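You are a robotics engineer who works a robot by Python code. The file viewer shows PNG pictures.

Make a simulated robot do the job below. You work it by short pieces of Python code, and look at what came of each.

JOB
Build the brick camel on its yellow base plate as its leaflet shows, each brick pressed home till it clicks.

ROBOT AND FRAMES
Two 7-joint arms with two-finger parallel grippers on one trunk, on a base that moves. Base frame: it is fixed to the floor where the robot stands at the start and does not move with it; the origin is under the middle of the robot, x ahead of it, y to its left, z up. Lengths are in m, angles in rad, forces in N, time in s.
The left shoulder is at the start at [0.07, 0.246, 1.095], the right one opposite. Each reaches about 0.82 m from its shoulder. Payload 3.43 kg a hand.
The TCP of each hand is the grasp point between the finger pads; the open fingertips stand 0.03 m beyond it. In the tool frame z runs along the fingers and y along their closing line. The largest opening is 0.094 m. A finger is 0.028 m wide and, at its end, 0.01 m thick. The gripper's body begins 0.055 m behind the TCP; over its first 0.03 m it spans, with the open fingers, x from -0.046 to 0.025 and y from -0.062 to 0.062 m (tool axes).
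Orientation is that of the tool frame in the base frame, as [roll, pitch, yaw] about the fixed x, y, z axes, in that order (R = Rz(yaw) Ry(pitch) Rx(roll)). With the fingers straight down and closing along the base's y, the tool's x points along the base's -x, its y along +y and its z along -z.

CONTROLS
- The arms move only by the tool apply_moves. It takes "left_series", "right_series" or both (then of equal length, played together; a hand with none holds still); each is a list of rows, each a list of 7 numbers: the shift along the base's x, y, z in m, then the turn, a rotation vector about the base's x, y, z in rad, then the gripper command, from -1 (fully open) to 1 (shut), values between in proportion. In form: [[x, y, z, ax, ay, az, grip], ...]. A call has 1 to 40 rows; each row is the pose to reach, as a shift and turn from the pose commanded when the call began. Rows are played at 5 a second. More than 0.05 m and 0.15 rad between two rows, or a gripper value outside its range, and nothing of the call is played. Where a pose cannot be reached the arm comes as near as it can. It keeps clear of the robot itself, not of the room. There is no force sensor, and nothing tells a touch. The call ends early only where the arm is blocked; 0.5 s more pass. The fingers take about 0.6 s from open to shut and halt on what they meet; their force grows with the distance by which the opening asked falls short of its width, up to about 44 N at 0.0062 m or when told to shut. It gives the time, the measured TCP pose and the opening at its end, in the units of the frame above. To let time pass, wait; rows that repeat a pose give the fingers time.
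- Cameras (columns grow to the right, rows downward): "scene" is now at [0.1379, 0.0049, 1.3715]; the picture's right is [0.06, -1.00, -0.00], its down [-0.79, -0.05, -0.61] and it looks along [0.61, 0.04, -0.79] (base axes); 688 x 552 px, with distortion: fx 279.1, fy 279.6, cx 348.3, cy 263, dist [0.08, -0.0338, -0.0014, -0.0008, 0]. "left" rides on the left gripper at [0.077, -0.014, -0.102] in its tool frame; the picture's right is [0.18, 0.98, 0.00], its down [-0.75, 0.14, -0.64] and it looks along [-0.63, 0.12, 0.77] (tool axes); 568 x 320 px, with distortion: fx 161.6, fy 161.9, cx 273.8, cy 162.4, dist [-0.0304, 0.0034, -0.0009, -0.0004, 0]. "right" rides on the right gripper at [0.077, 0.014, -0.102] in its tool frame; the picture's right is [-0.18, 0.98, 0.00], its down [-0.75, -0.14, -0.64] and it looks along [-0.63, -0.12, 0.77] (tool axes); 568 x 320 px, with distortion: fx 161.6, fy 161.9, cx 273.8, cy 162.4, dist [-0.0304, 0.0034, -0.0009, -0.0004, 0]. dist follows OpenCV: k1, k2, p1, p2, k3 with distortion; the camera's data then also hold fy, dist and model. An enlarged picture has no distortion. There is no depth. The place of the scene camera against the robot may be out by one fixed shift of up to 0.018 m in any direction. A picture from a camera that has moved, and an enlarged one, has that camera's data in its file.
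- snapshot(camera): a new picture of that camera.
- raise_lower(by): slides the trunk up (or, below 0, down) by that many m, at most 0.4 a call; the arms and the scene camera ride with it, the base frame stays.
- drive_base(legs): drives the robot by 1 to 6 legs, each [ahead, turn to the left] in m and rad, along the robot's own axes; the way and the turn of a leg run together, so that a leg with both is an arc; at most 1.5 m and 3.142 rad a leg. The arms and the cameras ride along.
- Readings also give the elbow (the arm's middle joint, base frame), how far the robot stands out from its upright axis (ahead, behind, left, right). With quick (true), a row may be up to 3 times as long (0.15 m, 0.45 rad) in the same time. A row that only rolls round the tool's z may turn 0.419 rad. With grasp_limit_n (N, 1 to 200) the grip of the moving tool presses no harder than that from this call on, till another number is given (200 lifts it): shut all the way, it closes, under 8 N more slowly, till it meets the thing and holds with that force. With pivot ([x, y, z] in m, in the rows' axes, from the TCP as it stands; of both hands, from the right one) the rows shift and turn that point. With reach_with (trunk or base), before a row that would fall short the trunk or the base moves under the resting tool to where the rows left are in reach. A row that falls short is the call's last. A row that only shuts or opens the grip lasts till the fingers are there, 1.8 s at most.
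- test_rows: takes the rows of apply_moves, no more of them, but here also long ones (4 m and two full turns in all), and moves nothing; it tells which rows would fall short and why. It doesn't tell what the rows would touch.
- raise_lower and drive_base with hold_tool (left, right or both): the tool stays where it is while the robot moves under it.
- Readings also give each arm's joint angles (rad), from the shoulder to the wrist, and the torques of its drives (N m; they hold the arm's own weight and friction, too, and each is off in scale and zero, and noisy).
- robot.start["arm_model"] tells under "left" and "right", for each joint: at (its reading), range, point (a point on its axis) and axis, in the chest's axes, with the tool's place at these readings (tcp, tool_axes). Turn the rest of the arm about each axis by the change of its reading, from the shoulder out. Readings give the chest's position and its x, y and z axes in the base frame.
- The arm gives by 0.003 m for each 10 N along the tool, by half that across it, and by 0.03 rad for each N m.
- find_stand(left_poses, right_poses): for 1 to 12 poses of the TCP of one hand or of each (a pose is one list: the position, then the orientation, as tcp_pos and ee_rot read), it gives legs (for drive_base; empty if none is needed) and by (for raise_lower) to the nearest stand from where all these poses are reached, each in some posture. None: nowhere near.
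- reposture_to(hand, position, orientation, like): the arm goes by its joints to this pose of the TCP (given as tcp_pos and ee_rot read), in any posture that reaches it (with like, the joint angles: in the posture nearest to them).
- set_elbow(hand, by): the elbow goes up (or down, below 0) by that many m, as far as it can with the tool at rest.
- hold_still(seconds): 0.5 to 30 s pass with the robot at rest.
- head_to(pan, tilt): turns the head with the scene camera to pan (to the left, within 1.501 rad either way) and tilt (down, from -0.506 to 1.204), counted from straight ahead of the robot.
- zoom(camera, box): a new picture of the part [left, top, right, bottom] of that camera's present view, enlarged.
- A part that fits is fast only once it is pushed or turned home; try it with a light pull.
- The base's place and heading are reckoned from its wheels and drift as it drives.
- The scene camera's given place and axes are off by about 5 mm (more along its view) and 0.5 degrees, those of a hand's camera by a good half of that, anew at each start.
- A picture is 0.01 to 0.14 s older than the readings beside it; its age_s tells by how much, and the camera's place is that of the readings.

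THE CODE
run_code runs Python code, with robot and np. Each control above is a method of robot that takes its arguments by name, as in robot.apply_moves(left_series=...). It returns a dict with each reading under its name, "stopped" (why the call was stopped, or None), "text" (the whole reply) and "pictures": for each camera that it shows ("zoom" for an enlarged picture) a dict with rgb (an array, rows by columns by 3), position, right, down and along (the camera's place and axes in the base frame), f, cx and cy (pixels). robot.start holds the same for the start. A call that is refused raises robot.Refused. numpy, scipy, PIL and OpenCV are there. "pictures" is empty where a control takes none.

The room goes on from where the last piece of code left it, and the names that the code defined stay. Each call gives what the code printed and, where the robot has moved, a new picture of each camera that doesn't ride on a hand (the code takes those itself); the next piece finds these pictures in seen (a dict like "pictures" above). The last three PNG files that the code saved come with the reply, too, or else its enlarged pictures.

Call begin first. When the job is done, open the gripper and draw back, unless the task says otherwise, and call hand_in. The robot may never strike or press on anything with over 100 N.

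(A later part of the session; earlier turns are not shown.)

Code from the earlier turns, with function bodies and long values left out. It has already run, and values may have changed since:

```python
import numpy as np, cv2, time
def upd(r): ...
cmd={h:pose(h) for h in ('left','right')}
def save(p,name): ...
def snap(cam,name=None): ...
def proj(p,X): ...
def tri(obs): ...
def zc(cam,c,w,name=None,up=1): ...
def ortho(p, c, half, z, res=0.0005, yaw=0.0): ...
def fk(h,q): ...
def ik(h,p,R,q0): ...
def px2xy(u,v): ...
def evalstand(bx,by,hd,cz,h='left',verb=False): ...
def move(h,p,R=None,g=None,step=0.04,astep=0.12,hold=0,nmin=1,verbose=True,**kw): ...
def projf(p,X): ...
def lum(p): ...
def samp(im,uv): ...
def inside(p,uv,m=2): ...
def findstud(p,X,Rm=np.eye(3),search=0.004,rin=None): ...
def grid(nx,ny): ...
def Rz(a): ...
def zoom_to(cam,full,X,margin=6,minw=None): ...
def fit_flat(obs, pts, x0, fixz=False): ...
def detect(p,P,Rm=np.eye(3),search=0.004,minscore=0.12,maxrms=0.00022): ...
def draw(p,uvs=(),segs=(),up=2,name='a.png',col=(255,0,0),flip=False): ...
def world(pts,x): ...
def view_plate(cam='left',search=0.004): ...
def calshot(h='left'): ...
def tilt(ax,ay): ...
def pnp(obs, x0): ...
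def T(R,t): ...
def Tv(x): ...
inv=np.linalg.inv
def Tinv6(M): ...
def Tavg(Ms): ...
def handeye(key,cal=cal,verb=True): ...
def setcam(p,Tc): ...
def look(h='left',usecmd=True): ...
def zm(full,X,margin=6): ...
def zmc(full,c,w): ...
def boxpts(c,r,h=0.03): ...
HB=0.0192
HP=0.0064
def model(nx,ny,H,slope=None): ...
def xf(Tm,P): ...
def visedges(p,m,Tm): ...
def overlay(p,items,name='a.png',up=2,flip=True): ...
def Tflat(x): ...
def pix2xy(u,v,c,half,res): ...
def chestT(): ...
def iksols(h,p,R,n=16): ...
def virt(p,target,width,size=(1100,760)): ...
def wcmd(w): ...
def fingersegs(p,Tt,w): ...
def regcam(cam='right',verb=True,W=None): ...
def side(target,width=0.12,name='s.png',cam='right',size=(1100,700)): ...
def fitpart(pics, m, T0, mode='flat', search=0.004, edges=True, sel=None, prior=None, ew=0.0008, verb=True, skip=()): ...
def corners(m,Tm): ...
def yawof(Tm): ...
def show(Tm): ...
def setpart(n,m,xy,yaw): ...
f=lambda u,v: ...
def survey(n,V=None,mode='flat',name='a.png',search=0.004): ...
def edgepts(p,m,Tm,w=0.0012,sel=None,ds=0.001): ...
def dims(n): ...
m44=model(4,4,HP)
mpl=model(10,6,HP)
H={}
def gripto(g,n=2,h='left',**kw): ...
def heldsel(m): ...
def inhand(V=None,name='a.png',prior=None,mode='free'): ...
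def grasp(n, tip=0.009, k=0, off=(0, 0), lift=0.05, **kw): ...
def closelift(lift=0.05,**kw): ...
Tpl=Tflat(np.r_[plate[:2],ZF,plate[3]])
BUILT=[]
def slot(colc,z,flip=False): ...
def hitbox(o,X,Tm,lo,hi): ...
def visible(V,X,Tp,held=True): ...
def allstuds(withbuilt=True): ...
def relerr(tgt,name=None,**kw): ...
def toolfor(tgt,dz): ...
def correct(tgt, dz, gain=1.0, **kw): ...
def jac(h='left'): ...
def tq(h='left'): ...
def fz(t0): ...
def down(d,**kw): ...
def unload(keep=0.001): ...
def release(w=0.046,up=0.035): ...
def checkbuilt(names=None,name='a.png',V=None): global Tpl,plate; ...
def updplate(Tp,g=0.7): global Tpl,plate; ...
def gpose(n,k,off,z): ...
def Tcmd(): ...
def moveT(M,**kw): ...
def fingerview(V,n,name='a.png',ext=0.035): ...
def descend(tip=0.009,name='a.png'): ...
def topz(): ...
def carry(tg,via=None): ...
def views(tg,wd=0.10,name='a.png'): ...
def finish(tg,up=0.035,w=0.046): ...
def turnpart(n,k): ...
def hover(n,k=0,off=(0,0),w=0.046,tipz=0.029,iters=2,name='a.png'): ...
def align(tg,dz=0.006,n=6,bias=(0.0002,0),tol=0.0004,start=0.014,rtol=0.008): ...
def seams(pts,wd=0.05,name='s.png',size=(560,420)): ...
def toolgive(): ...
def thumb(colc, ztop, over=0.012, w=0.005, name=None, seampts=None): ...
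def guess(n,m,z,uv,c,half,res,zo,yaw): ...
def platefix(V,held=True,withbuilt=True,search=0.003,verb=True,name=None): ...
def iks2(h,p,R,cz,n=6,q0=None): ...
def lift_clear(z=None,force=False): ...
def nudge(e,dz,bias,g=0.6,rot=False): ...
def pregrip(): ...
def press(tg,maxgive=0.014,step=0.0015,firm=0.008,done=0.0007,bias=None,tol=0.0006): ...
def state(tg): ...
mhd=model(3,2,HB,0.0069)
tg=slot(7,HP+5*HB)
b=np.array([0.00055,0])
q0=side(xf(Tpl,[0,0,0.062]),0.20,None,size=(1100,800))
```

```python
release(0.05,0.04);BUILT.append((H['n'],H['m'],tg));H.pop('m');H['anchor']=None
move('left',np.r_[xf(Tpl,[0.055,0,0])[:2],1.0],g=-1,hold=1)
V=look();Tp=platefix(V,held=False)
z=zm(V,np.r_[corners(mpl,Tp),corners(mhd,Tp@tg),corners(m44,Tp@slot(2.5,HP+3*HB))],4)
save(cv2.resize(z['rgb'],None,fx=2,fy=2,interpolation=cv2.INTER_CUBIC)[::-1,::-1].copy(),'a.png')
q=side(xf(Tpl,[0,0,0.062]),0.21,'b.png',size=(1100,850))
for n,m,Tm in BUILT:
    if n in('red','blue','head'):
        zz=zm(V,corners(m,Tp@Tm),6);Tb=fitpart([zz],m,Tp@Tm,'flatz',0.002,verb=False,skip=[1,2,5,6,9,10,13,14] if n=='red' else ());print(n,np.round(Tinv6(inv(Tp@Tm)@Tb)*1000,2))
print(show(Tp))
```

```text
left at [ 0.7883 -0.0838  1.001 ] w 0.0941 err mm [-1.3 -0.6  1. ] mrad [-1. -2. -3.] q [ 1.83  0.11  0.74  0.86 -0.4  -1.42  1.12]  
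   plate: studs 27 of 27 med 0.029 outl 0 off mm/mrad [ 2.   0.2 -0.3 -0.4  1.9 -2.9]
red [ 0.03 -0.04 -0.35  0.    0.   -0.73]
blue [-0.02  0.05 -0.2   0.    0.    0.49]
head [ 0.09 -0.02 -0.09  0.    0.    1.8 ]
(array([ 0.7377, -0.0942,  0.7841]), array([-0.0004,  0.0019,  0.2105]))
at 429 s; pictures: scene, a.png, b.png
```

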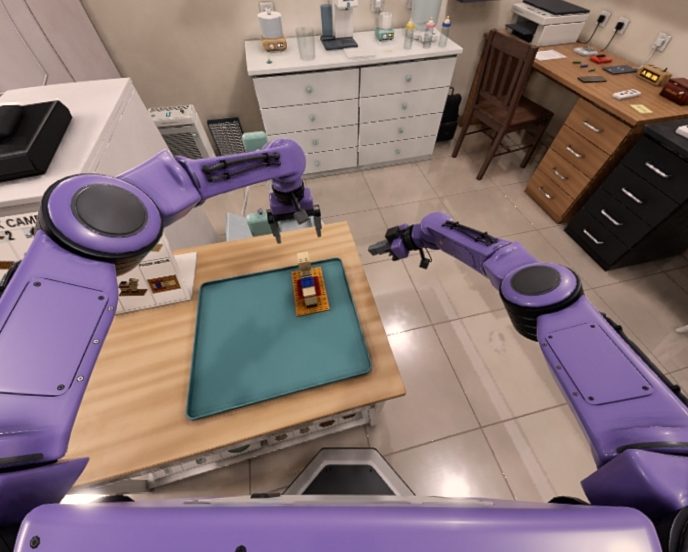

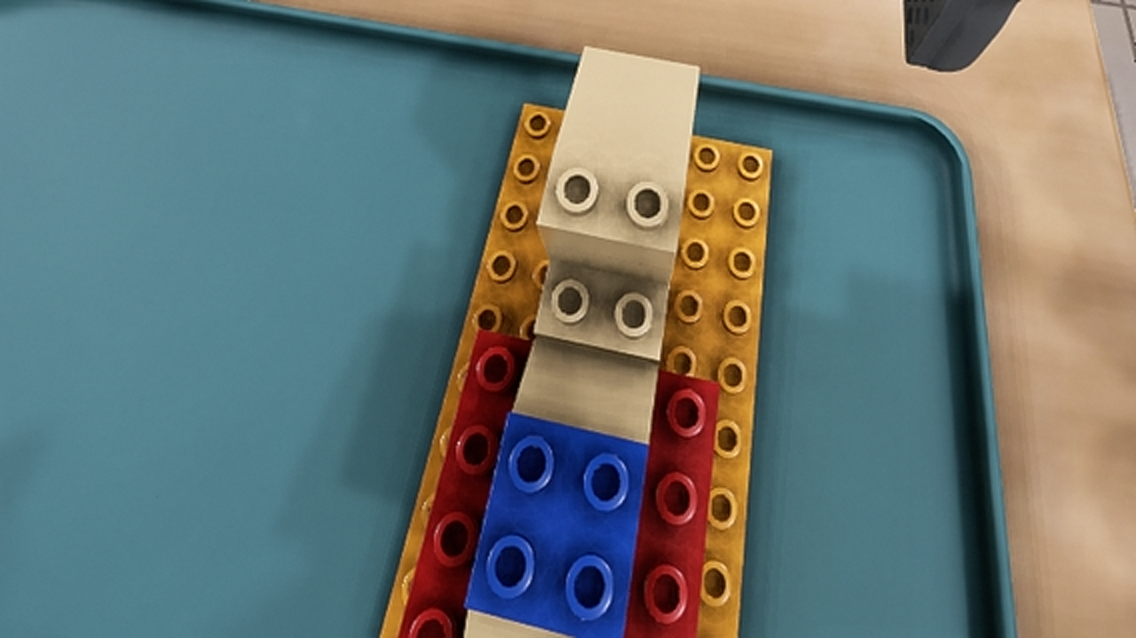

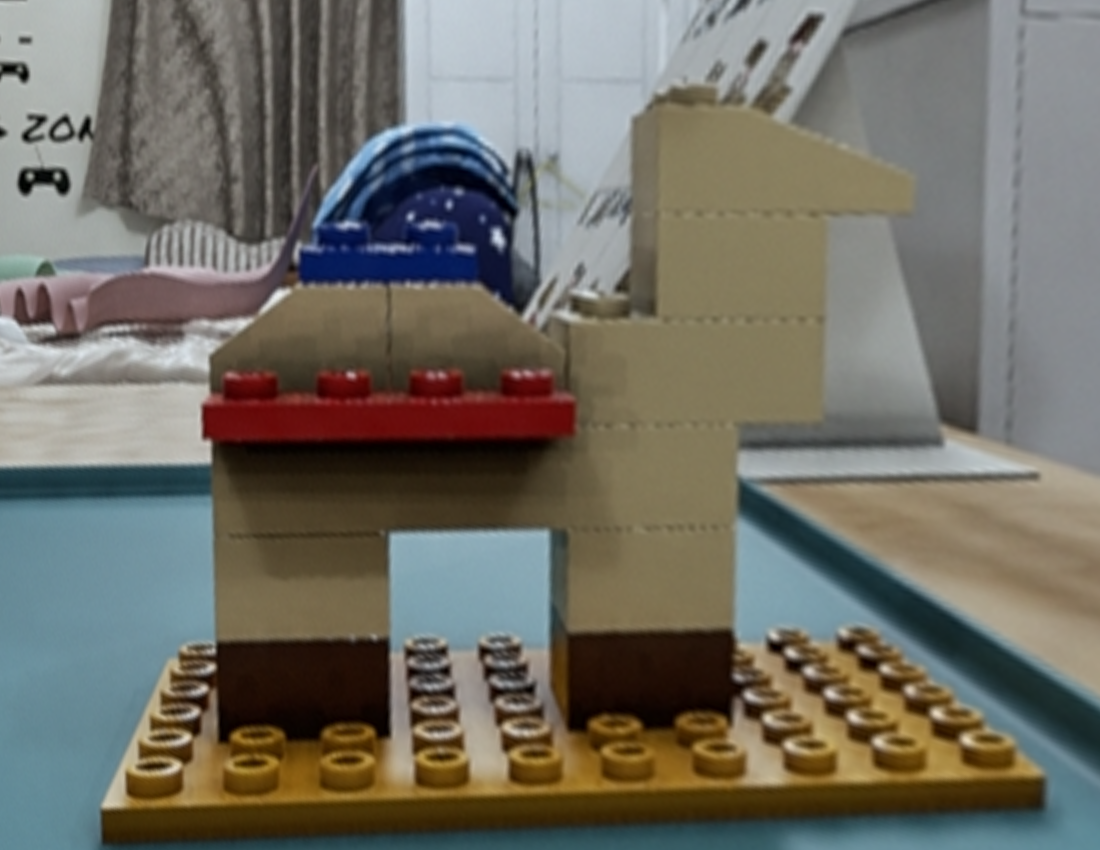

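```python
move('left',[0.74,-0.06,1.06]);move('left',[0.60,0.10,1.07])
move('right',[0.78,-0.40,0.96]);move('right',[0.70,-0.45,1.03],g=-1,hold=2)
upd(robot.hold_still(seconds=2))
sc=snap('scene');zc('scene',proj(sc,[0.737,-0.094,0.84])[0],110,'a.png')
```

```text
left at [ 0.7379 -0.0591  1.0604] w 0.0941 err mm [-2.1  0.9  0.4] mrad [-0. -4. -3.] q [ 2.1   0.3   0.72  1.29 -0.44 -1.37  1.22]  
left at [0.5976 0.0998 1.0716] w 0.0941 err mm [-2.4 -0.2  1.6] mrad [-2. -4. -3.] q [ 2.62  0.89  0.36  1.99 -0.74 -1.32  1.21]  
right at [ 0.781  -0.3982  0.9617] w 0.0001 err mm [1.  1.8 1.7] mrad [ 1. -2. -2.] q [ 1.66  0.66  0.9   1.18  0.04 -0.79 -1.35]  
right at [ 0.7006 -0.4495  1.0302] w 0.0937 err mm [0.6 0.5 0.2] mrad [ 1. -1. -2.] q [ 2.03  1.01  0.71  1.63 -0.15 -0.78 -1.21]
at 437 s; pictures: scene, a.png
```

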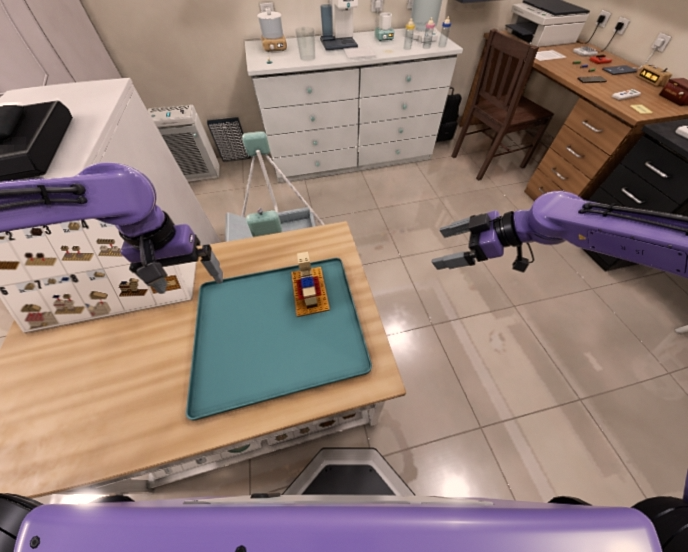

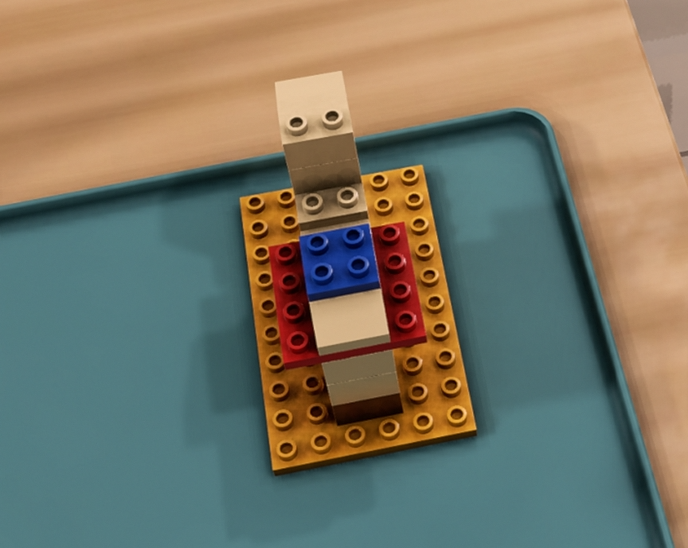

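Request:
hand_in()

```text
Handed in.
```

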